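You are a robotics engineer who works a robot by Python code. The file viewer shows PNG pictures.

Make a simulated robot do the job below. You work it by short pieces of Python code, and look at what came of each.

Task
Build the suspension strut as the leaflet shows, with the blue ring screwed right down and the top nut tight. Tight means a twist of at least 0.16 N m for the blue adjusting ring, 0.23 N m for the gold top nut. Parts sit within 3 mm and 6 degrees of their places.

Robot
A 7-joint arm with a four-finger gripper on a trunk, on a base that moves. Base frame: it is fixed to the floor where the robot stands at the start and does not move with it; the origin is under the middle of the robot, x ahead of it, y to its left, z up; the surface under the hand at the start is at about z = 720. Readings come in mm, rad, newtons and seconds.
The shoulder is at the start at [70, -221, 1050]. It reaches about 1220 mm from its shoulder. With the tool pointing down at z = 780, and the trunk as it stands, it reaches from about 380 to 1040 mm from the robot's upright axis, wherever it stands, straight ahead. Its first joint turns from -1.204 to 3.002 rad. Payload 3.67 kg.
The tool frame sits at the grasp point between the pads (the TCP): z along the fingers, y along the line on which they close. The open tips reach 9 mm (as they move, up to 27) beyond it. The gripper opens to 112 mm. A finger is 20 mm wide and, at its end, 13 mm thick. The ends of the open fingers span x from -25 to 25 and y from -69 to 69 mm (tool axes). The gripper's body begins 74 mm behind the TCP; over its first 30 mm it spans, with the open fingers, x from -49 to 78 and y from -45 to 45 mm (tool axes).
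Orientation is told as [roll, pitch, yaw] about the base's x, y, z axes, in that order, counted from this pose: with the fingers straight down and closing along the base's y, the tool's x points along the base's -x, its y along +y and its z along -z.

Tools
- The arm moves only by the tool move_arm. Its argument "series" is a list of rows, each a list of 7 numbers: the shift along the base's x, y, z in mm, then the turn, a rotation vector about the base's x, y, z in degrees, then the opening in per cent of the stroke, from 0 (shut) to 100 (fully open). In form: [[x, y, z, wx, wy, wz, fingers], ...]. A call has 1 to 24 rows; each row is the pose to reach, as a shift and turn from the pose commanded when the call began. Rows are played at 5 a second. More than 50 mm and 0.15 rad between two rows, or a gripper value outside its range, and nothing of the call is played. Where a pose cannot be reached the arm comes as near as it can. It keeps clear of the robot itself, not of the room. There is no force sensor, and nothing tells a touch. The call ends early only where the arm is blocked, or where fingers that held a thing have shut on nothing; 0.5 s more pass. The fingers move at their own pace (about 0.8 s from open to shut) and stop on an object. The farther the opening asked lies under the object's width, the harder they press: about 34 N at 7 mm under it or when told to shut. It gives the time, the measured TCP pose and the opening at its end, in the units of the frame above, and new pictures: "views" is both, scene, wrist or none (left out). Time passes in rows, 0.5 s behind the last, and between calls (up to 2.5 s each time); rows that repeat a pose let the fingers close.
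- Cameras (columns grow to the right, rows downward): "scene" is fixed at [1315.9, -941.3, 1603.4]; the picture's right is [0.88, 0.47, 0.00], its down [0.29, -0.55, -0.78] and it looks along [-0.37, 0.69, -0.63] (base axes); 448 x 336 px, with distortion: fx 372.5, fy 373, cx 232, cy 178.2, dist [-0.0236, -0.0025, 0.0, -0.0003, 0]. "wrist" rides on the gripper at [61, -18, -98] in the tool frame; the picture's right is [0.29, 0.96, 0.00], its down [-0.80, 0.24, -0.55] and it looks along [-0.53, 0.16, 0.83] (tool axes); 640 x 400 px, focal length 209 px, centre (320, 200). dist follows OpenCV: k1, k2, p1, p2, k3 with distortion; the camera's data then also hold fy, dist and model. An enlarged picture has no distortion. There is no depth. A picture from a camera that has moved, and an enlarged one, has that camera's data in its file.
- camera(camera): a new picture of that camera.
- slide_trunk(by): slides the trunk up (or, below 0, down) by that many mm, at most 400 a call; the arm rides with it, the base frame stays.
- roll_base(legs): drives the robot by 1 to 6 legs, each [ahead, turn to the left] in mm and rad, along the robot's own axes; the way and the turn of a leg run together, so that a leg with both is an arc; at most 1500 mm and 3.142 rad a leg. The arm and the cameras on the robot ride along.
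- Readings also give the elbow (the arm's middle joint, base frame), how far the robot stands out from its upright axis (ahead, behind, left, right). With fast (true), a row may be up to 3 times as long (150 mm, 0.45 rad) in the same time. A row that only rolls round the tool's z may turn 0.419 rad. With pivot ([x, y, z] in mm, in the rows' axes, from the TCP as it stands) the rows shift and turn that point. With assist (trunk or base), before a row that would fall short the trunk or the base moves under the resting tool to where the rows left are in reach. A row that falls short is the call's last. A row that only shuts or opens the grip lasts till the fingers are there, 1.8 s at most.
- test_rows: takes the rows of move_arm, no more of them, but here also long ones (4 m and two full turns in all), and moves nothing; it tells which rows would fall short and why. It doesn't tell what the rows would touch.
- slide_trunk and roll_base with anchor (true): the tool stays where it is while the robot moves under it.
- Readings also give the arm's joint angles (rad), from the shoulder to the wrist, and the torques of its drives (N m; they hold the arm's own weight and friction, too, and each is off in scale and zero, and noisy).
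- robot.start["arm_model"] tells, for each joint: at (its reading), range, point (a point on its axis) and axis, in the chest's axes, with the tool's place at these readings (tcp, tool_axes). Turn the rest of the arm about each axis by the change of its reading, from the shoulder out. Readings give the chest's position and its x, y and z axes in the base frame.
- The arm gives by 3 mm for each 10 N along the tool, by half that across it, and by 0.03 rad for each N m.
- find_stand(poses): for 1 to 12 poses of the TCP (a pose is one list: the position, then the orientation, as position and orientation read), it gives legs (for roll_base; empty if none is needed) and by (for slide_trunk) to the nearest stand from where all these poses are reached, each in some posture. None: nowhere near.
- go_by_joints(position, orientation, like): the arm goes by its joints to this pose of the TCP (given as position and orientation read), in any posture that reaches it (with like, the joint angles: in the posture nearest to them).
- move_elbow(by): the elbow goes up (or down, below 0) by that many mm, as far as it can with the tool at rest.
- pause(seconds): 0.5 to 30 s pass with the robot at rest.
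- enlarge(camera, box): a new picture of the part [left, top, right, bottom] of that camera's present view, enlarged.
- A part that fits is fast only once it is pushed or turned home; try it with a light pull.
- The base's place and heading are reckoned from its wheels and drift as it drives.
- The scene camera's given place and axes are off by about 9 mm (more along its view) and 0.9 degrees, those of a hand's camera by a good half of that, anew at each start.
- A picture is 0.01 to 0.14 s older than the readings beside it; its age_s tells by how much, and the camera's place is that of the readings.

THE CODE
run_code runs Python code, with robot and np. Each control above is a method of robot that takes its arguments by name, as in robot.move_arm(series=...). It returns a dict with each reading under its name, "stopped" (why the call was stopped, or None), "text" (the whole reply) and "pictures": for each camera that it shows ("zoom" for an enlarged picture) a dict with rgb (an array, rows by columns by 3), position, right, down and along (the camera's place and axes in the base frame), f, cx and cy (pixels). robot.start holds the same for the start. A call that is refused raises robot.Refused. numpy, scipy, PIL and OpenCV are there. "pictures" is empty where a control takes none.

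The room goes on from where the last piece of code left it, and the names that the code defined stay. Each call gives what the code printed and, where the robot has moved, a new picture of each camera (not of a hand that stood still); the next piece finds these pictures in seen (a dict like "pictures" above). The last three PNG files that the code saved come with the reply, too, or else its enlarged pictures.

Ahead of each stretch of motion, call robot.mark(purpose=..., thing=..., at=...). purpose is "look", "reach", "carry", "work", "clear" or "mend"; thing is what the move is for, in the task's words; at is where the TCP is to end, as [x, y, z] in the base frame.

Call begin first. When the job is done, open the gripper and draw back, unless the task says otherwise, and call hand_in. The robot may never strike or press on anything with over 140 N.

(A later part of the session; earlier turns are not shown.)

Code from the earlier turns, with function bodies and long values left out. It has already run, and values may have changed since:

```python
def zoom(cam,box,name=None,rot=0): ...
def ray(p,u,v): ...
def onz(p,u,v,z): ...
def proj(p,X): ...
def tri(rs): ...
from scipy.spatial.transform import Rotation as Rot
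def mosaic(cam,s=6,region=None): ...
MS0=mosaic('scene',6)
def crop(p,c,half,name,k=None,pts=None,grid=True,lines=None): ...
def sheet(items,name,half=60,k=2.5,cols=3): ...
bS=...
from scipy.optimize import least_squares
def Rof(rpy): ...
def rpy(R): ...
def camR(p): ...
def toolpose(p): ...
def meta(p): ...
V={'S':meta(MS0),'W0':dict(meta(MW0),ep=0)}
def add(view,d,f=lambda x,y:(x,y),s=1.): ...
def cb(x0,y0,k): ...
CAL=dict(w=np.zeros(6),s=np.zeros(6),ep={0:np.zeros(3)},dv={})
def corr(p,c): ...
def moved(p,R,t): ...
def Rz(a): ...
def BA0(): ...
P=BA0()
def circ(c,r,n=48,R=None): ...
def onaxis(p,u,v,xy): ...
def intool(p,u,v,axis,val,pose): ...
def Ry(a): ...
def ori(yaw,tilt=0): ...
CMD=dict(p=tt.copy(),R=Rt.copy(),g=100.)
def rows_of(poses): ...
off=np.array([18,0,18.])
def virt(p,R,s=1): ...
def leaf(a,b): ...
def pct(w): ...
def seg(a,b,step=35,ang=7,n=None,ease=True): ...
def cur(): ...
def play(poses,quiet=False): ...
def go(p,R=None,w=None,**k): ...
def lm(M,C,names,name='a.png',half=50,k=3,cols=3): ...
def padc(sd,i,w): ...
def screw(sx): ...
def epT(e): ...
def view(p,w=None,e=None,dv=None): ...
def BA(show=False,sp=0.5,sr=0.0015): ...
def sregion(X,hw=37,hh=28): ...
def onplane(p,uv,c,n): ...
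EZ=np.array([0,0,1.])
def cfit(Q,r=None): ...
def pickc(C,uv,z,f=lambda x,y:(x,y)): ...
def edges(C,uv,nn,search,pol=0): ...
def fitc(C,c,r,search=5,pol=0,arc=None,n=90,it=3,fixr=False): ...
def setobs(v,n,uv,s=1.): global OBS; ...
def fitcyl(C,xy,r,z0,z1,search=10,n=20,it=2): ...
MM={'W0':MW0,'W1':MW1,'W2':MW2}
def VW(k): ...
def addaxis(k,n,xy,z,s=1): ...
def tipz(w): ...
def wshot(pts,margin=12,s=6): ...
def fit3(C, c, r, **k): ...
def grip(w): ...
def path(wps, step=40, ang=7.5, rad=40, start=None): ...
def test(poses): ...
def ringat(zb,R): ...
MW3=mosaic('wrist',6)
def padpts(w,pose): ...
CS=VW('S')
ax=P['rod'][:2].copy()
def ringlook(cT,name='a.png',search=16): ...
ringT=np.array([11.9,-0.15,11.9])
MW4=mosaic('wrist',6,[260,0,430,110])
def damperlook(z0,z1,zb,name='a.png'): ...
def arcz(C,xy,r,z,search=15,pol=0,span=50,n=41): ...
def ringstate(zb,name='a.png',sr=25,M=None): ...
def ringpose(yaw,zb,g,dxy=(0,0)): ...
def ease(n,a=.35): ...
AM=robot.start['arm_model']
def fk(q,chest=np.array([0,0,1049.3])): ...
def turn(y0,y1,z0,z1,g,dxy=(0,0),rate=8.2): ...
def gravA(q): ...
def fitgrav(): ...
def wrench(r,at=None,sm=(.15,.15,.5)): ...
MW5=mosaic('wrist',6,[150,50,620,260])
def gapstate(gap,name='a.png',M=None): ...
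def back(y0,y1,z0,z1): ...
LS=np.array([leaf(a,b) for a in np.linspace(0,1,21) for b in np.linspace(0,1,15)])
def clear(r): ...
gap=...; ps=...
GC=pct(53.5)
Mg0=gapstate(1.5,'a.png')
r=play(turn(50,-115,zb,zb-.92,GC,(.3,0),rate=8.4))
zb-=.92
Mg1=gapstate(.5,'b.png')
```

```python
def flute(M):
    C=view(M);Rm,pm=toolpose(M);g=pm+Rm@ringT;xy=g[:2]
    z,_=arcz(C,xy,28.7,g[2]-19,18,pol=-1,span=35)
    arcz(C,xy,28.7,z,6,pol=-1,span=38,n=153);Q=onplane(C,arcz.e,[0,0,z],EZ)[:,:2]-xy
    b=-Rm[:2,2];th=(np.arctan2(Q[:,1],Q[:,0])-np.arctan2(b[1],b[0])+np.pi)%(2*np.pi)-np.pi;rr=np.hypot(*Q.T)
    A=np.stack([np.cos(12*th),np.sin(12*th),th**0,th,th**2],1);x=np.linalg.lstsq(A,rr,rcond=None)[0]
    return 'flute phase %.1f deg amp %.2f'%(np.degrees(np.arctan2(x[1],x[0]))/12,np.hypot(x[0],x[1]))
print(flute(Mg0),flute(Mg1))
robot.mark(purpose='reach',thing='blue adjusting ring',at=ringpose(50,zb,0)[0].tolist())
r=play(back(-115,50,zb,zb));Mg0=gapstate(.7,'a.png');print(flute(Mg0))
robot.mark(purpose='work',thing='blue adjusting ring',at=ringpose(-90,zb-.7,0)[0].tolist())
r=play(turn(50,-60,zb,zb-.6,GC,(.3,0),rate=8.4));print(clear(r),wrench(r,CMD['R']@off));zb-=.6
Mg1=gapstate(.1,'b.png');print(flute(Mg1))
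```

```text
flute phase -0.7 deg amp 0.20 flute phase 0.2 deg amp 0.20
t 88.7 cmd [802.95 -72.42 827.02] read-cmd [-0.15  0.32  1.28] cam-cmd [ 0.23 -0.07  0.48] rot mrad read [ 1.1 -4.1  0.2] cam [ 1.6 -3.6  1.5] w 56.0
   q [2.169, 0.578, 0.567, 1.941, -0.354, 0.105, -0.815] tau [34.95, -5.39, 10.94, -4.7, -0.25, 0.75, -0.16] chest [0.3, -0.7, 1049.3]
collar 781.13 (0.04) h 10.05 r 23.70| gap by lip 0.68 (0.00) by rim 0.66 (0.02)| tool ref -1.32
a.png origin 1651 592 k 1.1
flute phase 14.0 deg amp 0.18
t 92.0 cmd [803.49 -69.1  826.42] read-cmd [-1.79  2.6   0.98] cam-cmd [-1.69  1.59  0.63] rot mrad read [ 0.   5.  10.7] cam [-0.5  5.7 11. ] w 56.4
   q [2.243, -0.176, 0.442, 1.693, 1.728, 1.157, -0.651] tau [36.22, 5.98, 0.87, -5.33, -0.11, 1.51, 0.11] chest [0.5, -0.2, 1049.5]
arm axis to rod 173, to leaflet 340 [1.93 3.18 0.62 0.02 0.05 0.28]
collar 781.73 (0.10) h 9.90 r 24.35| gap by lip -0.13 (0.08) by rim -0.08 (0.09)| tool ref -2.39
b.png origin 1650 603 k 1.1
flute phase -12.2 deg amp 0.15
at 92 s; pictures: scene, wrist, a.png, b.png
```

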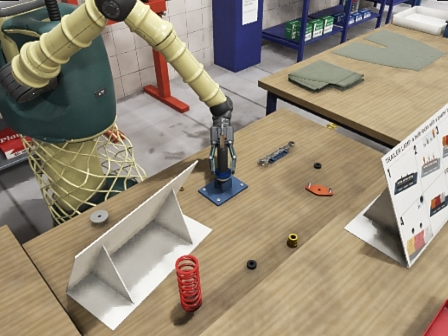

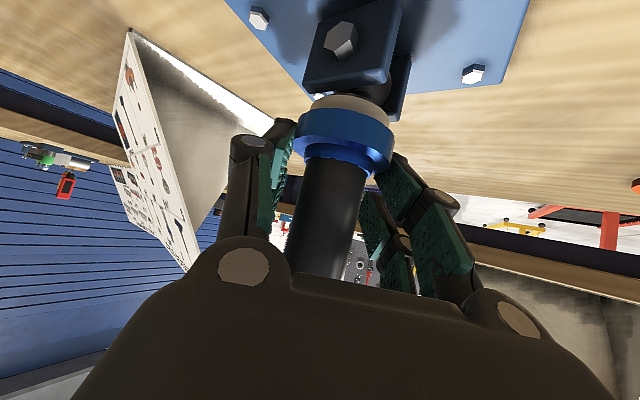

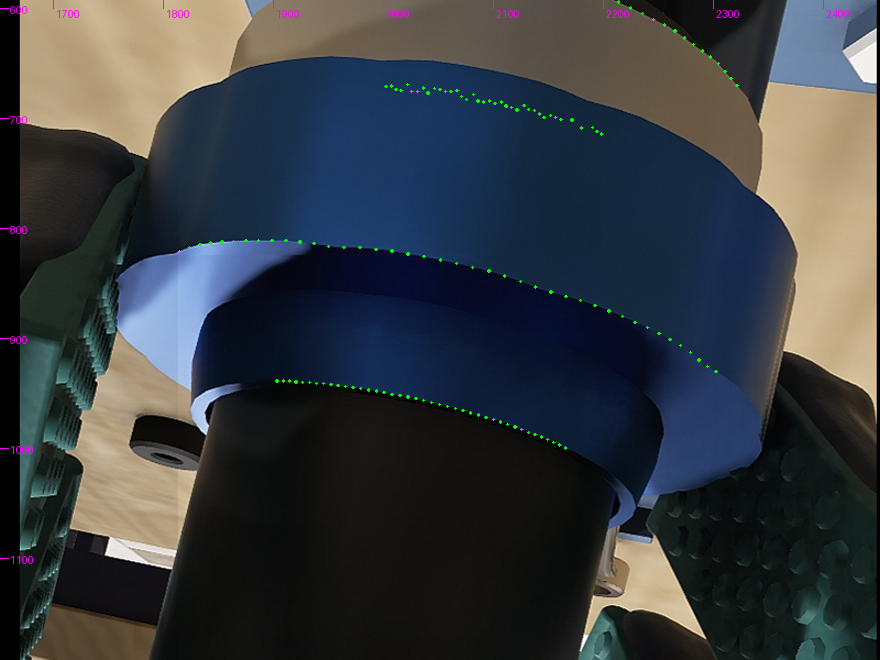

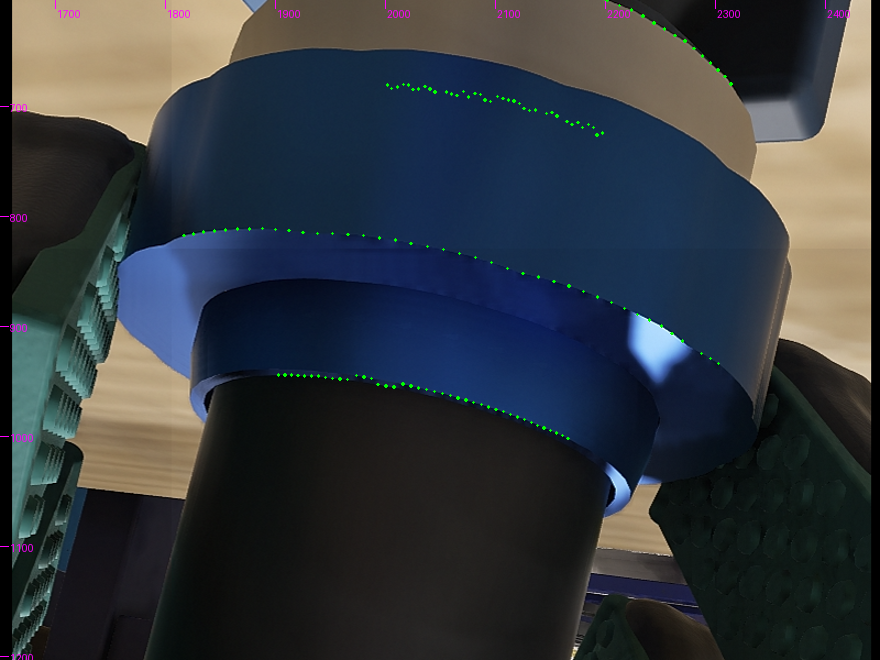

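```python
r=play([ringpose(y,zb,GC,(.3,0)) for y in(-62.5,-66,-68.5,-70)]);print(clear(r),wrench(r,CMD['R']@off))
Mg2=gapstate(0,'b.png');print(flute(Mg2))
```

```text
t 93.1 cmd [803.82 -68.97 826.42] read-cmd [ 0.38 -0.33  1.58] cam-cmd [-0.74 -0.17  0.71] rot mrad read [ 2.1 -1.2  7.1] cam [1.8 0.2 6.1] w 57.5
   q [2.204, -0.182, 0.447, 1.604, 1.852, 1.264, -0.632] tau [38.21, 6.09, 2.08, -6.92, -0.61, 1.42, 0.18] chest [0.6, -0.2, 1049.4]
arm axis to rod 165, to leaflet 340 [ 0.53  1.88 -0.65  0.04  0.07  0.31]
collar 781.09 (0.06) h 10.01 r 24.42| gap by lip 0.19 (0.02) by rim 0.18 (0.06)| tool ref -1.66
b.png origin 1652 596 k 1.1
flute phase -3.4 deg amp 0.20
at 93 s; pictures: scene, wrist, b.png
```

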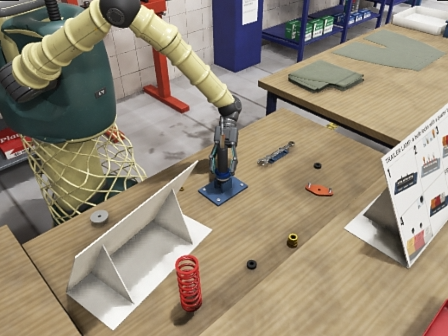

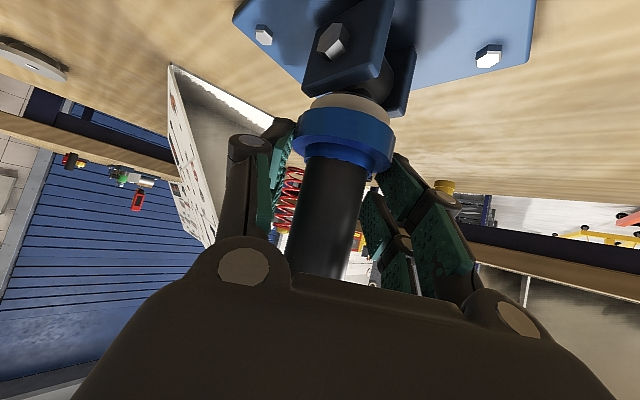

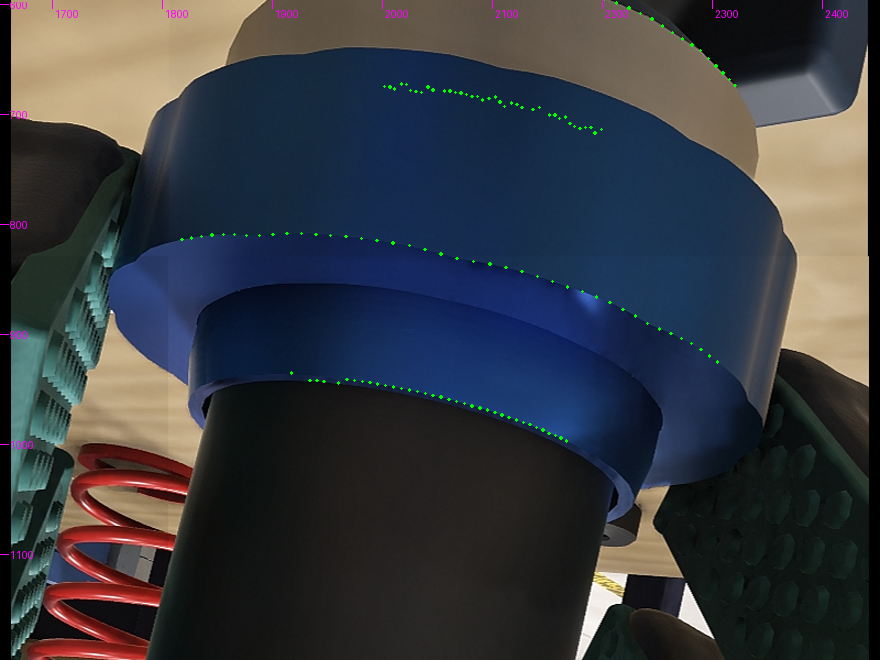

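```python
MW6=mosaic('wrist',6,[0,0,540,260]);MM['W6']=MW6;V['W6']=dict(meta(MW6),ep=0)
C4=view(MW4)
print(tri([ray(CS,1032*2,685*2),ray(C4,18*6,3*6)]),tri([ray(CS,1146*2,474*2),ray(C4,3*6,160*6)]))
for z in(750,770): print([onz(CS,u*2,v*2,z) for u,v in[(600,1005),(1140,545),(1032,685),(1231,806)]])
P['bush2']=onz(CS,*bS(457,427),732);P['seat']=onz(CS,*bS(747,442),734)
print(P['bush2'],P['seat'])
C5=view(MW5);C6=view(MW6)
it=[(MW4,proj(C4,P['mount'])),(MW4,proj(C4,P['bush1']))]+[(MW5,proj(C5,P[n])) for n in('b1','b2','b3','bush2','bump','mount')]+[(MW6,proj(C6,P[n])) for n in('b1','b2','b3','bump')]
b5=sheet(it,'a.png',half=60,k=2.2,cols=4)
crop(MW6,(220,350),(220,160),'b.png',k=2,pts=proj(C6,P['seat']))
crop(MW5,(1300,1040),(200,260),'c.png',k=2)
```

```text
(array([1258.8 , -227.81,  900.57]), [2.3, 2.3]) (array([1293.2 , -194.21, 1113.49]), [2.0, 2.0])
[array([1034.05, -590.91,  750.  ]), array([1298.49,  210.83,  750.  ]), array([1245.81,  -78.29,  750.  ]), array([1452.75, -141.63,  750.  ])]
[array([1040.59, -599.34,  770.  ]), array([1298.92,  183.88,  770.  ]), array([1247.46,  -98.56,  770.  ]), array([1449.62, -160.44,  770.  ])]
[1044.99 -326.49  732.  ] [ 515.52 -395.75  734.  ]
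b.png origin 0 190 k 2
c.png origin 1100 780 k 2
at 93 s; pictures: a.png, b.png, c.png
```

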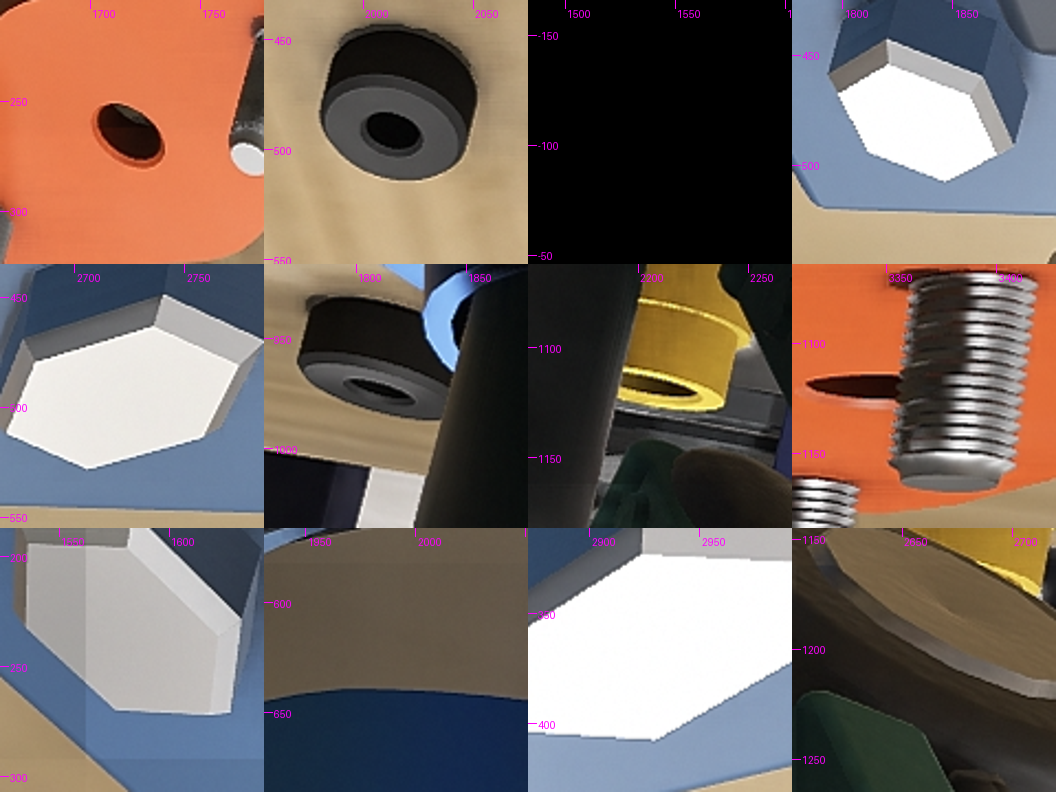

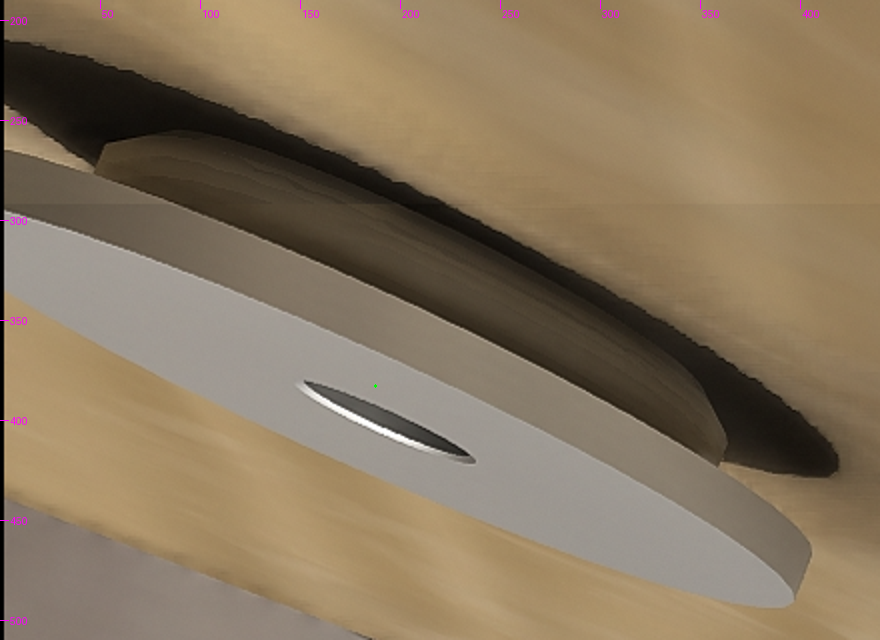

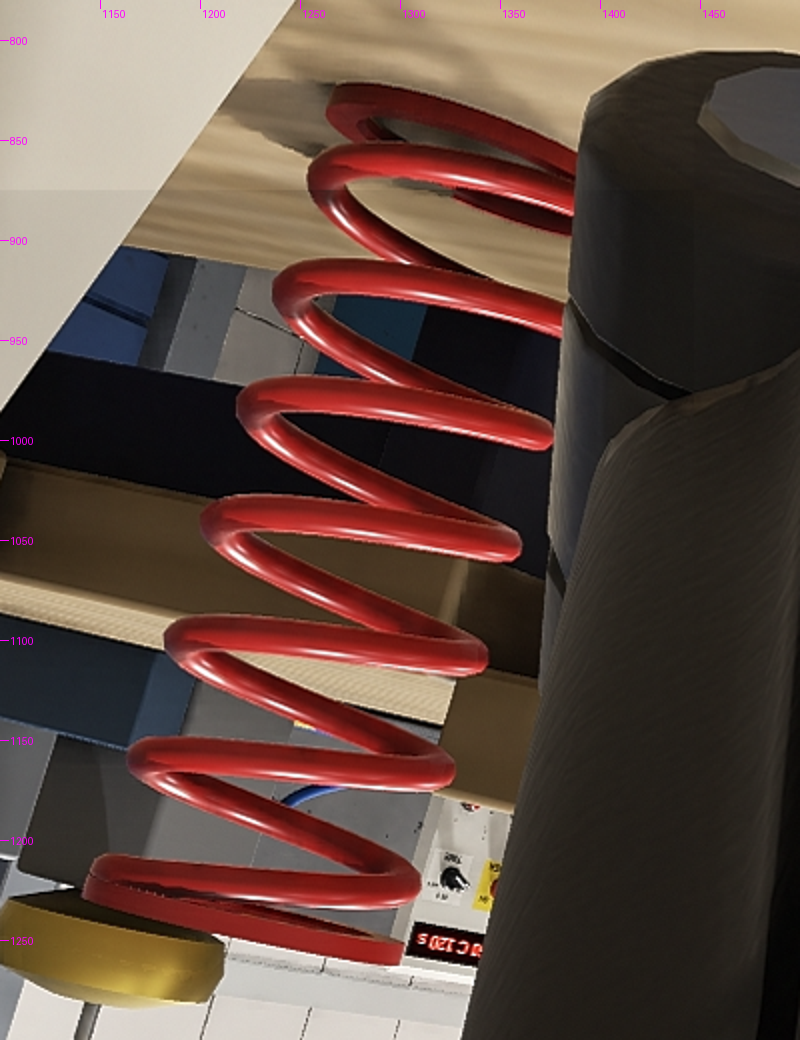

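```python
add('W4',dict(mount=(129,135),bush1=(392,135)),b5,1)
add('W5',dict(b2=(917,122),b3=(122,397),bush2=(377,391),bump=(654,389)),b5,1.2)
add('W6',dict(b1=(121.5,629)),b5,1.5);add('W6',dict(seat=(386,422)),cb(0,190,2),2)
xy,_,_=fitcyl(C4,ax,4.75,970,1010,search=30);addaxis('W4','axW4',xy,990,2)
for k in('W5','W6'):
    C=view(MM[k]);xy,r_,q=fitcyl(C,ax,17.87,838,875,search=25,it=3);print(k,xy,r_,q);addaxis(k,'ax'+k,xy,855,2)
f=cb(280,920,0.9);c,r_=fitc(CS,onz(CS,*f(757,599),882),27,5,arc=[(60,300)]);print(c,r_,fitc.q);setobs('S','spring',proj(CS,c),.7)
add('W5',dict(spring=(244,932)),cb(1100,780,2),2.5)
BA(False,sp=0.8,sr=0.0015);CS=VW('S');ax=P['rod'][:2].copy()
for n in('rod','b1','b2','b3','b4','bump','spring','seat','bush1','bush2','mount','nut'):print(n,P[n])
for n,r_ in(('bump',13),('spring',27),('seat',29),('bush1',12.5),('bush2',12.5)): print(n,fitc(CS,P[n],r_,4,arc=[(60,300)]),fitc.q)
pts=np.vstack([circ(P['bump']+[0,0,dz],r) for dz,r in[(0,8.5),(0,13),(-11,14.7),(-22,16.4),(-33,16.4)]])
crop(MW3,(170,210),160,'a.png',k=2.5,pts=proj(VW('W3'),pts))
pts=np.vstack([circ(P['spring']+[0,0,dz],r) for dz,r in[(0,21),(0,27.5),(721-P['spring'][2],27.5)]])
crop(MS0,proj(CS,P['spring']-[0,0,80]),(130,200),'b.png',k=2.5,pts=proj(CS,pts))
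print([onz(CS,u*2,v*2,900) for u,v in[(600,1005),(1140,545)]])
```

```text
W5 [803.98 -71.11] 17.9 [0.07 0.02]
W6 [803.49 -71.32] 17.95 [0.03 0.02]
[ 953.68 -510.42  882.  ] 28.421690773345357 (90, 0.24)
W0 b4 [0.85 1.27]
S bush2 [-1.24  0.39]
S sp2 [ 1.41 -0.06]
W0 sp2 [ 0.14 -1.77]
S W1 [ 4.92 39.32 21.38] [-2.39  0.71]
w [-6.96  2.68 -1.39] [ 0.24 -0.2  -0.35] sd [0.26 0.33 0.51] [0.08 0.09 0.06] s [ -9.    -1.27 -18.93] [-0.63 -0.13 -0.28] g [ 25.23   4.92   0.42   9.04  54.2   16.33  18.79 -41.16 -86.97] e [0. 0. 0.]
W0 [ 0.5   0.5  -0.66] [-0.7  -0.01  0.56]
W1 [-0.48 -0.05 -0.29] [-0.18  0.99 -1.66]
W2 [ 0.39  0.87 -0.65] [ 0.1   0.63 -1.02]
W3 [-1.32 -1.01  1.69] [ 0.15 -1.27 -0.42]
W4 [ 0.02 -0.18 -0.24] [-0.07  0.58  0.17]
W5 [ 0.02  0.15 -0.1 ] [-0.51 -0.39  2.84]
W6 [ 0.68 -0.17  0.6 ] [-0.12  0.07  0.38]
rod [ 803.9   -71.   1020.09]
b1 [ 750.43 -114.35  734.89]
b2 [ 822.38 -137.44  734.89]
b3 [857.71 -27.44 734.89]
b4 [785.79  -3.85 734.89]
bump [1118.96 -192.17  753.98]
spring [ 953.8  -513.23  884.99]
seat [ 517.13 -397.36  737.04]
bush1 [1064.37  224.01  731.89]
bush2 [1043.82 -328.07  731.78]
mount [1115.11   87.3   727.82]
nut [ 670.04 -142.92  729.  ]
bump (array([1118.87, -192.38,  753.98]), np.float64(12.98955288505933)) (90, 0.01)
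spring (array([ 953.84, -513.21,  884.99]), np.float64(28.31855915963545)) (90, 0.24)
seat (array([ 517.35, -397.59,  737.04]), np.float64(28.900957101387792)) (90, 0.01)
bush1 (array([1064.65,  222.49,  731.89]), np.float64(14.99457727198287)) (89, 0.23)
bush2 (array([1044.32, -328.43,  731.78]), np.float64(14.746023804913946)) (88, 0.11)
a.png origin 10 50 k 2.5
b.png origin 1004 1503 k 2.5
[array([1081.39, -655.5 ,  900.  ]), array([1302.09,    6.96,  900.  ])]
at 93 s; pictures: a.png, b.png
```

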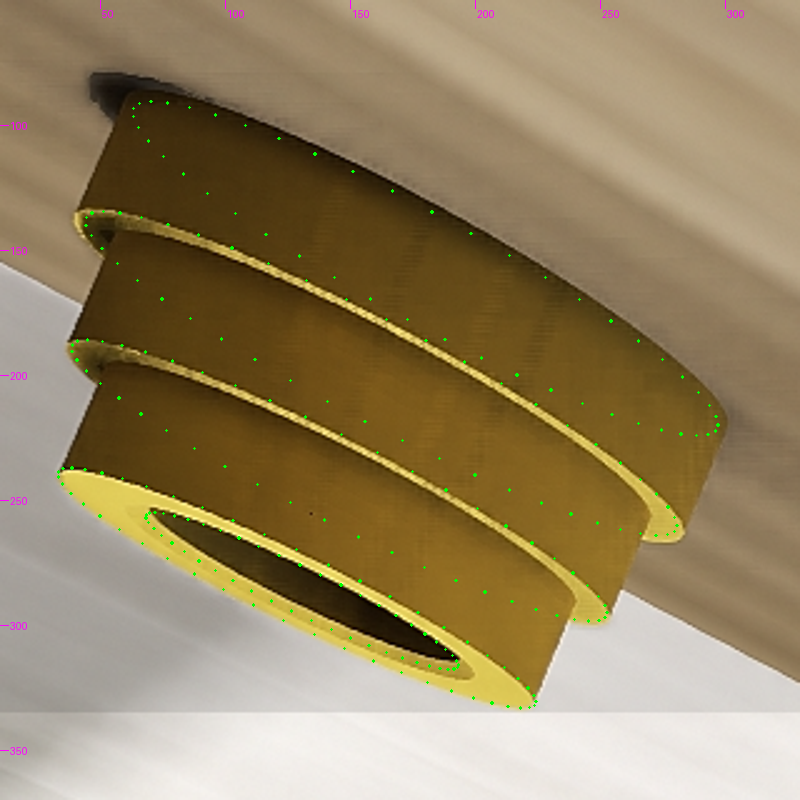

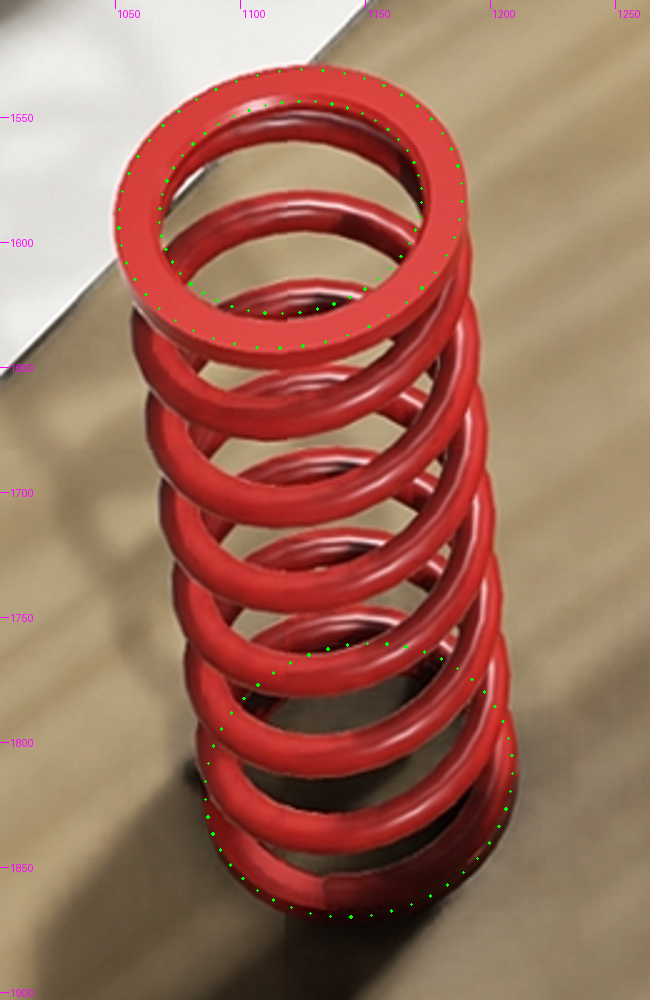

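```python
Rd=ori(-18,0)
fwd=CMD['R'][:,2]*[1,1,0];fwd/=np.linalg.norm(fwd)
robot.mark(purpose='clear',thing='blue adjusting ring',at=[925,-10,960])
s0=(CMD['p'],CMD['R'],pct(74))
ps=[s0,s0]+path([(CMD['p']-85*fwd+[0,0,45],None,74),([860,30,925],ori(-45,26),60),([925,-10,960],Rd,48)],start=s0,rad=[35,40])
# clearance of hand points from the strut along the way
HP=np.array([[x,y,z] for x in(-49,0,78) for y in(-45,0,45) for z in(-74,-110,-150)]+[[x,y,z] for x in(-25,25) for y in(-55,-37,37,55) for z in(25,-10,-40)])
def handclear(ps):
    out=[]
    for p,R,g in ps:
        Q=HP@R.T+p;d=np.hypot(np.linalg.norm(Q[:,:2]-ax,axis=1),np.maximum(0,Q[:,2]-1020));out.append((int(d.min()),int(np.linalg.norm(Q[:,None]-LS[None],axis=2).min())))
    return out
print(handclear(ps))
if test(ps): r=play(ps);print(clear(r))
tour=[(1119,-192,900),(1119,-192,770),(1100,-192,1080),(804,-71,1090),(804,-71,960),(804,-71,1080),(954,-513,1080),(954,-513,885),(954,-513,1220),(804,-71,1220),(804,-71,970),(750,-100,1080),(517,-397,900),(517,-397,752),(600,-300,1000),(804,-71,1070),(1000,-200,1070),(1044,-328,748),(1000,-200,1070),(1115,87,748),(1064,224,748),(804,-71,1070),(670,-143,1070),(670,-143,748)]
for D in(140,170,200):
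    for dz in(0,80):
        print(D,dz,robot.test_rows(series=rows_of([(np.array(p)-[D,0,dz],Rd,50) for p in tour]))['text'])
```

```text
[(30, 127), (30, 127), (37, 138), (36, 162), (49, 195), (45, 208), (37, 210), (33, 214), (41, 217), (53, 219), (60, 219), (60, 217), (61, 213), (61, 212), (56, 211), (55, 209)]
t 97.0 cmd [925. -10. 960.] read-cmd [1.1 1.2 0.9] cam-cmd [0.32 1.08 0.53] rot mrad read [4.4 3.8 2.2] cam [1.8 5.8 3.7] w 48.6
   q [2.007, 0.204, 1.002, 1.096, 2.178, 1.389, -2.121] tau [46.59, -0.11, 11.93, -6.82, -0.25, -0.06, -0.08] chest [0.4, -0.3, 1049.7]
arm axis to rod 188, to leaflet 267
Traceback (most recent call last):
  File "code46", line 19, in <module>
    print(D,dz,robot.test_rows(series=rows_of([(np.array(p)-[D,0,dz],Rd,50) for p in tour]))['text'])
               ~~~~~~~~~~~~~~~^^^^^^^^^^^^^^^^^^^^^^^^^^^^^^^^^^^^^^^^^^^^^^^^^^^^^^^^^^^^^^
Refused: row 16 goes too far
at 97 s; pictures: scene, wrist
```

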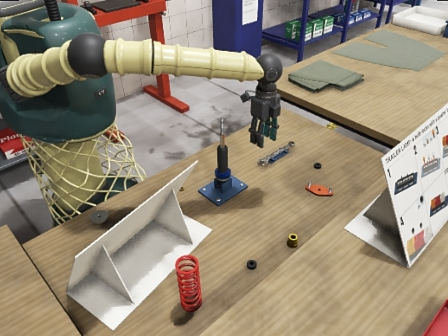

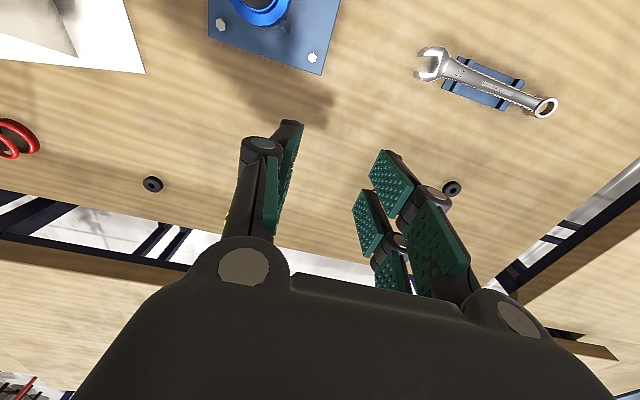

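```python
MW7=mosaic('wrist',6,[0,0,580,240]);MM['W7']=MW7;V['W7']=dict(meta(MW7),ep=0)
def fkT(q,chest):
    R=np.eye(3);t=np.zeros(3)
    for i in range(7):
        p=np.array(AM['point'][i]);a=np.array(AM['axis'][i]);Ri=Rot.from_rotvec(a*(q[i]-AM['at'][i])).as_matrix();t=t+R@(p-Ri@p);R=R@Ri
    return R@AM['tcp']+t+chest,R@np.array(AM['tool_axes']).T
LO,HI=np.array(AM['range']).T
def ik(p,R,q0,chest=np.array([0,0,1049.5]),q3=None):
    def f(q):
        t,Rq=fkT(q,chest);return np.r_[t-p,300*Rot.from_matrix(Rq@R.T).as_rotvec(),(q-q0)*.3,0 if q3 is None else 20*(q[2]-q3)]
    s=least_squares(f,np.clip(q0,LO+.01,HI-.01),bounds=(LO,HI));return s.x,np.linalg.norm(s.fun[:6])
qn=np.array([2.3,0,.3,1.3,-.2,-1,.4])
for D,dz in((170,0),(170,80),(200,0),(200,80)):
    ch=np.array([D,0,1049.5+dz]);print(D,dz)
    for p in[(1119,-192,770),(954,-513,885),(954,-513,1220),(804,-71,1220),(517,-397,752),(1044,-328,748),(1115,87,748),(1064,224,748),(670,-143,748)]:
        q,e=ik(np.array(p),Rd,qn,ch,.25);print('  ',p,q,round(e,1),clear({'joint angles':q,'chest position':ch}))
for T in(tour[:11],[tour[10]]+tour[11:18],[tour[15]]+tour[18:]):
    print(robot.test_rows(series=rows_of([(np.array(p)-[170,0,0],Rd,50) for p in T]))['text'])
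q0=np.array(r['joint angles']);ch=np.array([0,0,1049.5])
for p in[(940,-100,1030),(940,-150,1080)]:
    q1,e=ik(np.array(p),Rd,qn,ch,.25);print(q1,e)
    for s in np.linspace(0,1,11):
        t,R=fkT(q0+(q1-q0)*s,ch);print(t,R[:,2],handclear([(t,R,0)]))
```

```text
170 0
   (1119, -192, 770) [ 2.03  0.11  0.25  1.14 -0.34 -0.94  0.54] 0.0 arm axis to rod 236, to leaflet 181
   (954, -513, 885) [ 2.42  0.73  0.25  1.53 -0.84 -1.06  0.49] 0.0 arm axis to rod 474, to leaflet 180
   (954, -513, 1220) [ 2.67  0.57  0.25  1.21 -0.62 -1.54  0.32] 0.0 arm axis to rod 564, to leaflet 460
   (804, -71, 1220) [ 2.97  0.04  0.33  1.73 -0.1  -1.26  0.67] 0.2 arm axis to rod 421, to leaflet 492
   (517, -397, 752) [ 2.89  0.89 -0.37  2.51 -1.54 -0.67  1.17] 35.2 arm axis to rod 431, to leaflet 212
   (1044, -328, 748) [ 2.12  0.36  0.25  1.39 -0.56 -0.82  0.54] 0.0 arm axis to rod 316, to leaflet 144
   (1115, 87, 748) [ 1.93 -0.26  0.25  0.91 -0.17 -1.02  0.73] 0.0 arm axis to rod 138, to leaflet 273
   (1064, 224, 748) [ 1.92 -0.4   0.32  0.86 -0.19 -1.05  0.89] 0.1 arm axis to rod 173, to leaflet 338
   (670, -143, 748) [ 2.46  0.09  0.25  2.37 -1.11 -0.25  1.55] 0.0 arm axis to rod 159, to leaflet 168
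170 80
   (1119, -192, 770) [ 1.92  0.11  0.25  1.1  -0.36 -0.87  0.54] 0.0 arm axis to rod 247, to leaflet 197
   (954, -513, 885) [ 2.31  0.74  0.25  1.53 -0.87 -0.95  0.51] 0.0 arm axis to rod 475, to leaflet 187
   (954, -513, 1220) [ 2.64  0.62  0.25  1.33 -0.67 -1.41  0.37] 0.0 arm axis to rod 586, to leaflet 474
   (804, -71, 1220) [ 2.95 -0.06  0.25  1.85  0.01 -1.09  0.57] 0.0 arm axis to rod 421, to leaflet 492
   (517, -397, 752) [ 2.64  0.99 -0.29  2.51  1.17  0.67 -1.63] 14.2 arm axis to rod 433, to leaflet 234
   (1044, -328, 748) [ 2.    0.34  0.25  1.35 -0.56 -0.74  0.54] 0.0 arm axis to rod 319, to leaflet 157
   (1115, 87, 748) [ 1.81 -0.26  0.25  0.85 -0.22 -0.97  0.75] 0.0 arm axis to rod 155, to leaflet 283
   (1064, 224, 748) [ 1.79 -0.4   0.31  0.8  -0.26 -1.    0.92] 0.1 arm axis to rod 184, to leaflet 345
   (670, -143, 748) [ 2.27  0.1   0.25  2.33  1.44  0.26 -1.04] 0.0 arm axis to rod 156, to leaflet 168
200 0
   (1119, -192, 770) [ 2.08  0.13  0.25  1.26 -0.37 -0.88  0.57] 0.0 arm axis to rod 250, to leaflet 195
   (954, -513, 885) [ 2.47  0.79  0.25  1.61 -0.92 -1.06  0.55] 0.0 arm axis to rod 475, to leaflet 180
   (954, -513, 1220) [ 2.74  0.61  0.25  1.3  -0.65 -1.53  0.36] 0.0 arm axis to rod 546, to leaflet 461
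   (804, -71, 1220) [ 2.97  0.17  0.46  1.8  -0.24 -1.27  0.82] 0.4 arm axis to rod 421, to leaflet 492
   (517, -397, 752) [ 2.86  0.81 -0.44  2.51 -1.46 -0.56  1.07] 54.8 arm axis to rod 434, to leaflet 193
   (1044, -328, 748) [ 2.16  0.39  0.25  1.49 -0.62 -0.78  0.6 ] 0.0 arm axis to rod 323, to leaflet 152
   (1115, 87, 748) [ 1.99 -0.26  0.25  1.05 -0.15 -0.94  0.74] 0.0 arm axis to rod 164, to leaflet 291
   (1064, 224, 748) [ 1.99 -0.4   0.34  1.   -0.19 -0.97  0.92] 0.1 arm axis to rod 192, to leaflet 345
   (670, -143, 748) [ 2.47  0.08  0.25  2.44 -1.29 -0.22  1.74] 0.0 arm axis to rod 157, to leaflet 168
200 80
   (1119, -192, 770) [ 1.97  0.12  0.25  1.22 -0.39 -0.8   0.58] 0.0 arm axis to rod 261, to leaflet 211
   (954, -513, 885) [ 2.36  0.79  0.25  1.62 -0.95 -0.95  0.57] 0.0 arm axis to rod 475, to leaflet 187
   (954, -513, 1220) [ 2.71  0.67  0.25  1.42 -0.72 -1.41  0.41] 0.0 arm axis to rod 564, to leaflet 474
   (804, -71, 1220) [ 2.97  0.04  0.34  1.91 -0.11 -1.08  0.7 ] 0.2 arm axis to rod 421, to leaflet 492
   (517, -397, 752) [ 2.6   0.9  -0.36  2.51  1.14  0.53 -1.6 ] 32.7 arm axis to rod 434, to leaflet 214
   (1044, -328, 748) [ 2.04  0.37  0.25  1.45 -0.63 -0.7   0.6 ] 0.0 arm axis to rod 327, to leaflet 165
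   (1115, 87, 748) [ 1.88 -0.26  0.25  1.   -0.21 -0.88  0.77] 0.0 arm axis to rod 182, to leaflet 302
   (1064, 224, 748) [ 1.86 -0.4   0.33  0.94 -0.26 -0.92  0.95] 0.1 arm axis to rod 205, to leaflet 357
   (670, -143, 748) [ 2.27  0.09  0.25  2.39  1.21  0.26 -0.79] 0.0 arm axis to rod 153, to leaflet 168
every row is in reach
would fall short: row 3, 4, 5 (row 3: joint 4 at its end (1 is at the shoulder); short by 123.0 mm and 0.0 rad; another posture of the arm reaches the last pose; with assist the robot looks for a place from which the rows are in reach)
every row is in reach
[ 2.29 -0.02  0.25  1.05 -0.19 -1.26  0.55] 0.00024319305531765657
[925.4   -8.33 961.86] [-0.  0. -1.] [(57, 211)]
[1005.76  -23.88  973.58] [ 0.35 -0.06 -0.93] [(97, 230)]
[1072.53  -27.16 1010.41] [ 0.64 -0.06 -0.76] [(127, 266)]
[1116.55  -12.26 1057.8 ] [ 0.83  0.03 -0.55] [(158, 283)]
[1133.9    18.32 1098.61] [ 0.9   0.21 -0.38] [(180, 300)]
[1126.32   54.2  1119.05] [ 0.86  0.41 -0.31] [(186, 306)]
[1099.79   80.34 1113.54] [ 0.73  0.58 -0.37] [(173, 297)]
[1062.2    82.18 1086.74] [ 0.55  0.64 -0.54] [(150, 273)]
[1020.67   50.82 1052.21] [ 0.36  0.55 -0.75] [(129, 244)]
[ 979.6   -13.36 1027.88] [ 0.17  0.33 -0.93] [(96, 214)]
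[ 940. -100. 1030.] [ 0.  0. -1.] [(104, 133)]
[ 2.33  0.04  0.25  1.02 -0.22 -1.33  0.51] 0.00028420403923339635
[925.4   -8.33 961.86] [-0.  0. -1.] [(57, 211)]
[1009.82  -28.87  979.1 ] [ 0.36 -0.06 -0.93] [(98, 228)]
[1079.23  -37.49 1023.08] [ 0.66 -0.05 -0.75] [(131, 262)]
[1124.15  -27.77 1078.13] [ 0.85  0.04 -0.53] [(164, 278)]
[1141.15   -1.98 1125.88] [ 0.91  0.22 -0.35] [(188, 293)]
[1132.8   29.3 1151.7] [ 0.86  0.42 -0.28] [(195, 298)]
[1105.83   50.64 1149.95] [ 0.73  0.59 -0.34] [(186, 287)]
[1068.23   47.18 1125.94] [ 0.56  0.65 -0.52] [(170, 262)]
[1026.47   10.16 1094.21] [ 0.37  0.56 -0.74] [(149, 239)]
[ 983.75  -59.37 1073.45] [ 0.18  0.33 -0.93] [(135, 200)]
[ 940. -150. 1080.] [ 0.  0. -1.] [(133, 116)]
at 97 s; pictures: scene, wrist, 537_zoom.png, 538_zoom.png, 539_zoom.png
```

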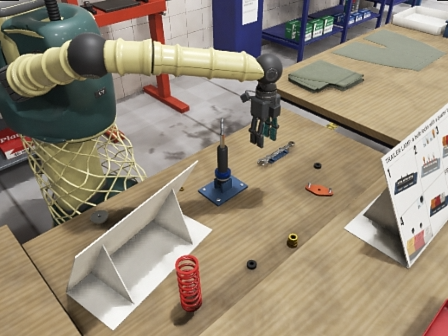

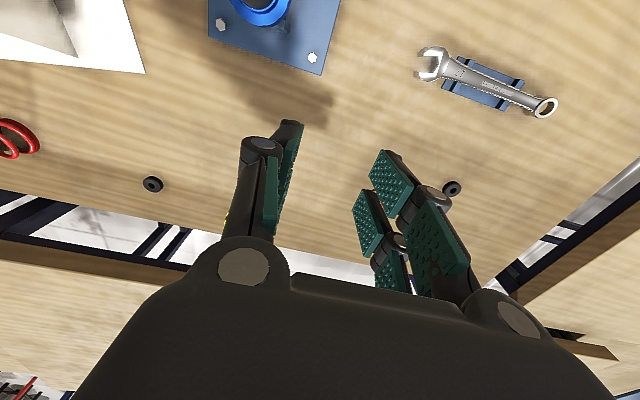

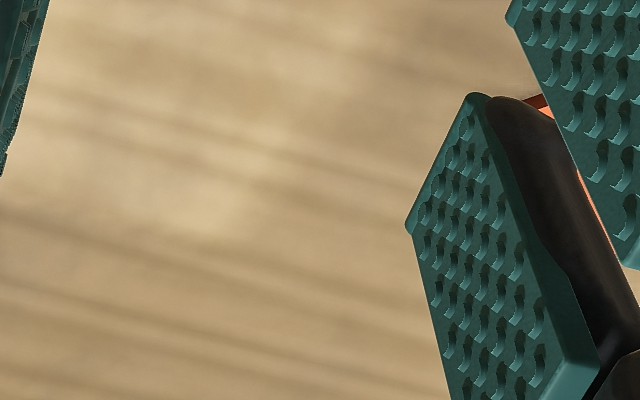

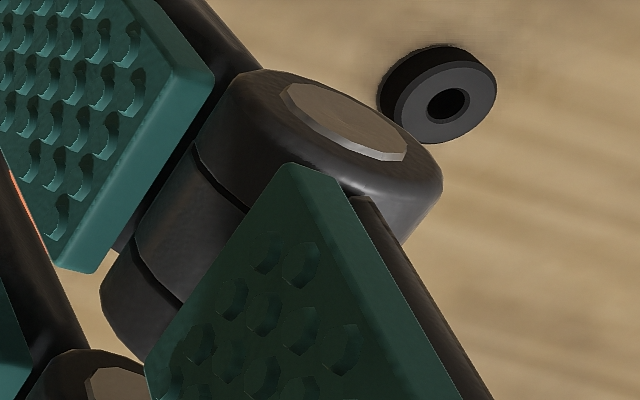

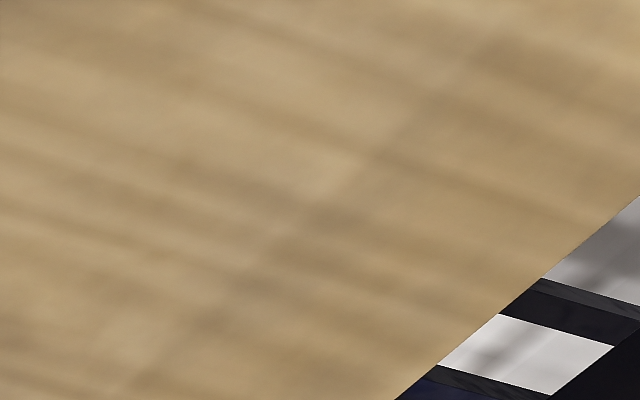

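```python
robot.mark(purpose='reach',thing='yellow bump stop',at=[1119,-192,770])
r=robot.go_by_joints(position=[945,-100,1010],orientation=rpy(Rd).tolist(),like=[2.27,-0.02,0.25,1.05,-0.19,-1.24,0.55]);print(r['text'])
assert not r['stopped']
r=robot.roll_base(legs=[[160,0]]);print(r['text'])
```

```text
t: 102.0
position: [947.1, -100.4, 1009.9]
orientation: [0.0, -0.004, -0.315]
grip_width: 48.6
joint angles: [2.271, -0.028, 0.232, 1.052, -0.169, -1.23, 0.543]
joint torques: [43.36, -0.22, 2.64, -10.99, -0.23, -0.05, -0.09]
elbow: [489.7, -199.4, 1356.4]
trunk travel left (down, up): [-497.0, 343.0]
robot x, y, heading: [-1.0, 1.9, -0.002]
stands out: [1000.0, 280.0, 300.0, 300.0]
chest position: [0.6, -0.5, 1048.9]
chest axes: [[1.0, 0.0, -0.0004], [0.0, 1.0, 0.0002], [0.0004, -0.0002, 1.0]]
t: 103.8
position: [1105.6, -97.4, 1009.6]
orientation: [0.001, 0.002, -0.312]
grip_width: 48.6
joint angles: [2.271, -0.028, 0.232, 1.049, -0.168, -1.236, 0.541]
joint torques: [44.43, 0.45, 3.1, -11.61, -0.4, -0.1, -0.11]
elbow: [650.2, -195.3, 1355.6]
trunk travel left (down, up): [-497.0, 343.0]
robot x, y, heading: [162.8, 3.2, -0.001]
stands out: [1001.0, 280.0, 300.0, 300.0]
chest position: [160.3, 0.7, 1048.3]
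chest axes: [[1.0, 0.0022, -0.001], [-0.0022, 1.0, 0.0004], [0.001, -0.0004, 1.0]]
at 104 s; pictures: scene, wrist
```

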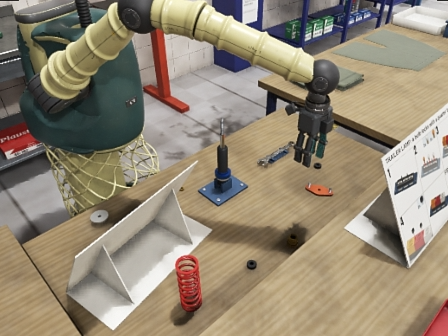

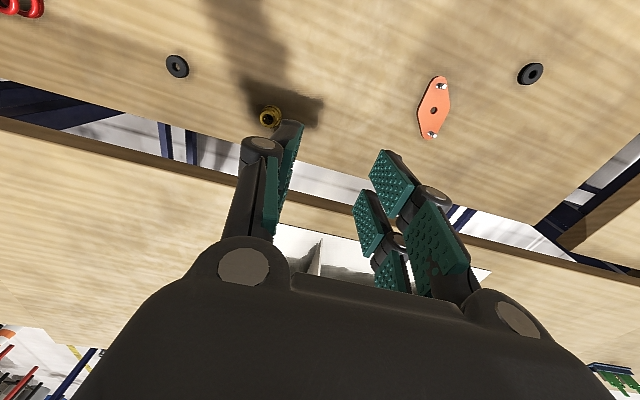

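```python
MW8=mosaic('wrist',6,[150,40,560,150]);MM['W8']=MW8;V['W8']=dict(meta(MW8),ep=1)
Rm,pm=toolpose(MW8);print(pm,rpy(Rm))
CMD['p']=(pm+np.array(r['position']))/2;CMD['R']=ori(-17.92)
C7=view(MW7);C8=view(MW8)
it=[(MW7,proj(C7,P[n])) for n in('b2','b3','bush1','bush2')]+[(MW8,proj(C8,P[n])) for n in('bush1','bush2','bump','mount')]
b7=sheet(it,'a.png',half=70,k=2,cols=4)
crop(MW8,proj(C8,P['mount']),220,'b.png',k=2)
```

```text
[1104.38  -97.5  1008.36] [ 0.    0.   -0.31]
b.png origin 2379 447 k 2
at 104 s; pictures: a.png, b.png
```

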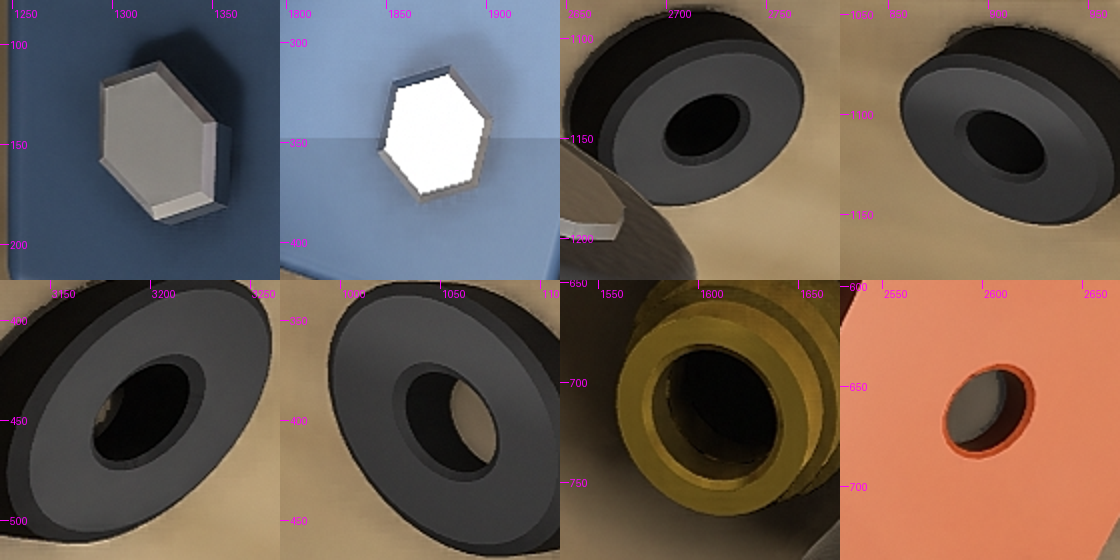

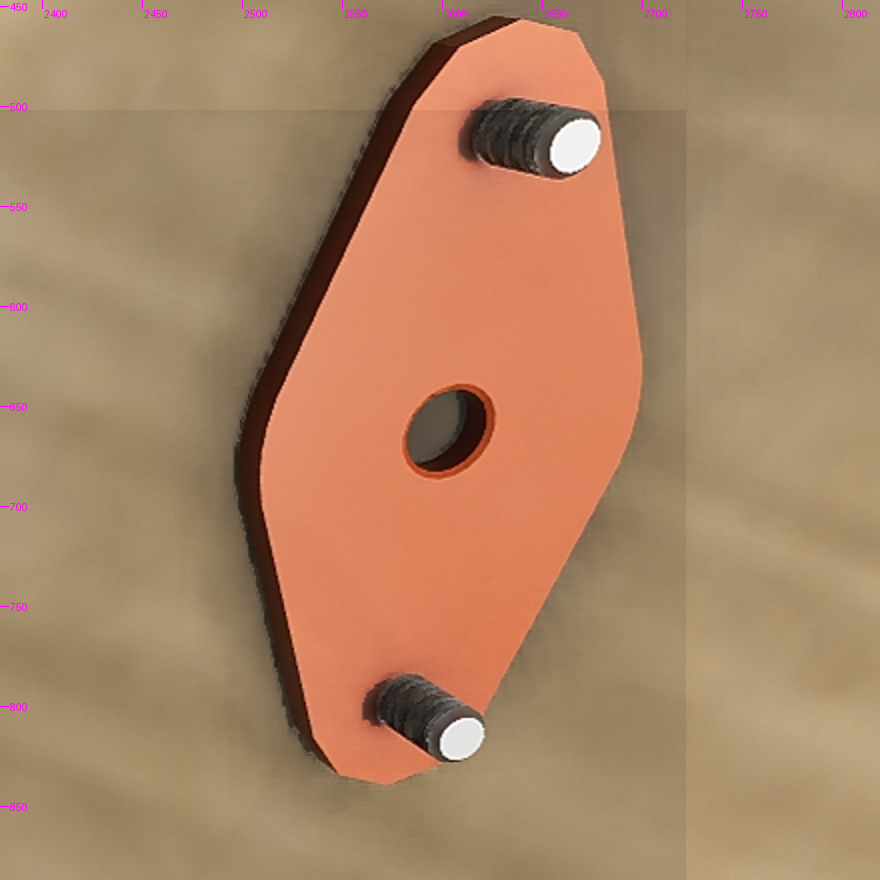

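```python
add('W7',dict(b2=(154,141),b3=(435,135.5),bush1=(706,129),bush2=(1007,147)),b7,1)
add('W8',dict(bush1=(148.5,411.5),bush2=(445.5,422),bump=(713,416),mount=(989,411)),b7,1)
CAL['now']=1
BA(False,sp=0.8,sr=0.0015);CS=VW('S');ax=P['rod'][:2].copy()
for n in('rod','b1','b2','b3','b4','bump','spring','seat','bush1','bush2','mount','nut'):print(n,P[n])
def inhand(c0,r,name='a.png',search=14,pol=0,arc=None,half=(330,260),it=6,shot=None,z=None):
    M=wshot(np.vstack([circ(c0,r+8),circ(np.array(c0)-[0,0,15],r+8)]),margin=8) if shot is None else shot
    C=view(M);Rm,pm=toolpose(M)
    c2,r2=fitc(C,c0,r,search=search,pol=pol,arc=arc,it=it);c=C['position']+(c2-C['position'])*r/r2
    print('on plane',c2,'r %.2f'%r2,fitc.q,'tool',Rm.T@(c2-pm),'| by size',c,'tool',Rm.T@(c-pm))
    if name: crop(M,proj(C,c),half,name,pts=fitc.e)
    return Rm.T@(c-pm),M
tb=P['bump']+[0,0,26.3-10]
ps=path([(tb+[0,0,90],Rd,44),(tb+[0,0,25],Rd,44)])
if test(ps): r=play(ps+[ps[-1]]);print(clear(r))
bT,M=inhand(P['bump'],13,search=10,arc=[(-180,180)])
```

```text
W0 b4 [0.92 1.37]
S sp2 [ 1.41 -0.01]
W0 sp2 [ 0.18 -1.79]
W5 bush2 [3.28 0.52]
S W1 [ 4.92 39.37 21.1 ] [-2.26  0.66]
w [-7.08  2.85 -1.69] [ 0.26 -0.16 -0.33] sd [0.25 0.31 0.49] [0.07 0.08 0.06] s [ -7.13  -1.32 -18.91] [-0.59 -0.22 -0.29] g [ 25.25   4.92   0.47   8.82  54.24  16.41  18.85 -41.22 -87.24] e [-1.    2.13 -0.05]
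W0 [ 0.55  0.49 -0.74] [-1.37  0.27  1.07]
W1 [-0.46 -0.02 -0.46] [-0.73  1.16 -1.24]
W2 [ 0.2   1.14 -0.98] [ 0.17  0.56 -0.96]
W3 [-1.42 -0.68  1.4 ] [ 0.43 -1.38 -0.06]
W4 [ 0.06 -0.09 -0.28] [-0.    0.66  0.39]
W5 [-0.06  0.33 -0.4 ] [-0.61  0.22  4.39]
W6 [0.67 0.02 0.37] [0.01 0.06 0.47]
W7 [ 0.17 -1.29  0.71] [ 0.4  -0.8  -1.89]
W8 [0.   0.04 0.55] [-0.27  0.05 -0.04]
rod [ 802.88  -69.33 1020.01]
b1 [ 749.27 -112.69  734.53]
b2 [ 821.25 -135.83  734.52]
b3 [856.48 -25.51 734.53]
b4 [784.66  -2.03 734.53]
bump [1118.45 -190.47  753.4 ]
spring [ 953.61 -512.    884.58]
seat [ 515.54 -396.13  736.46]
bush1 [1063.26  225.72  731.49]
bush2 [1043.93 -325.94  730.88]
mount [1114.06   89.03  727.36]
nut [ 668.75 -141.26  728.57]
t 106.1 cmd [1118.45 -190.47  794.7 ] read-cmd [-1.35  2.47  1.5 ] cam-cmd [-2.67  0.42  0.63] rot mrad read [ 1.  -0.3  2.2] cam [1.2 1.  4. ] w 45.7
   q [2.061, 0.063, 0.173, 1.114, -0.222, -0.965, 0.468] tau [45.92, -2.41, 2.48, -9.55, -0.07, 0.02, -0.1] chest [159.0, 0.8, 1048.0]
arm axis to rod 234, to leaflet 194
on plane [1120.03 -191.05  753.4 ] r 12.98 (86, 0.17) tool [-4.41  0.32 41.92] | by size [1120.12 -191.04  753.21] tool [-4.49  0.35 42.11]
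a.png origin 1641 752 k 1.3636363636363635
at 106 s; pictures: scene, wrist, a.png
```

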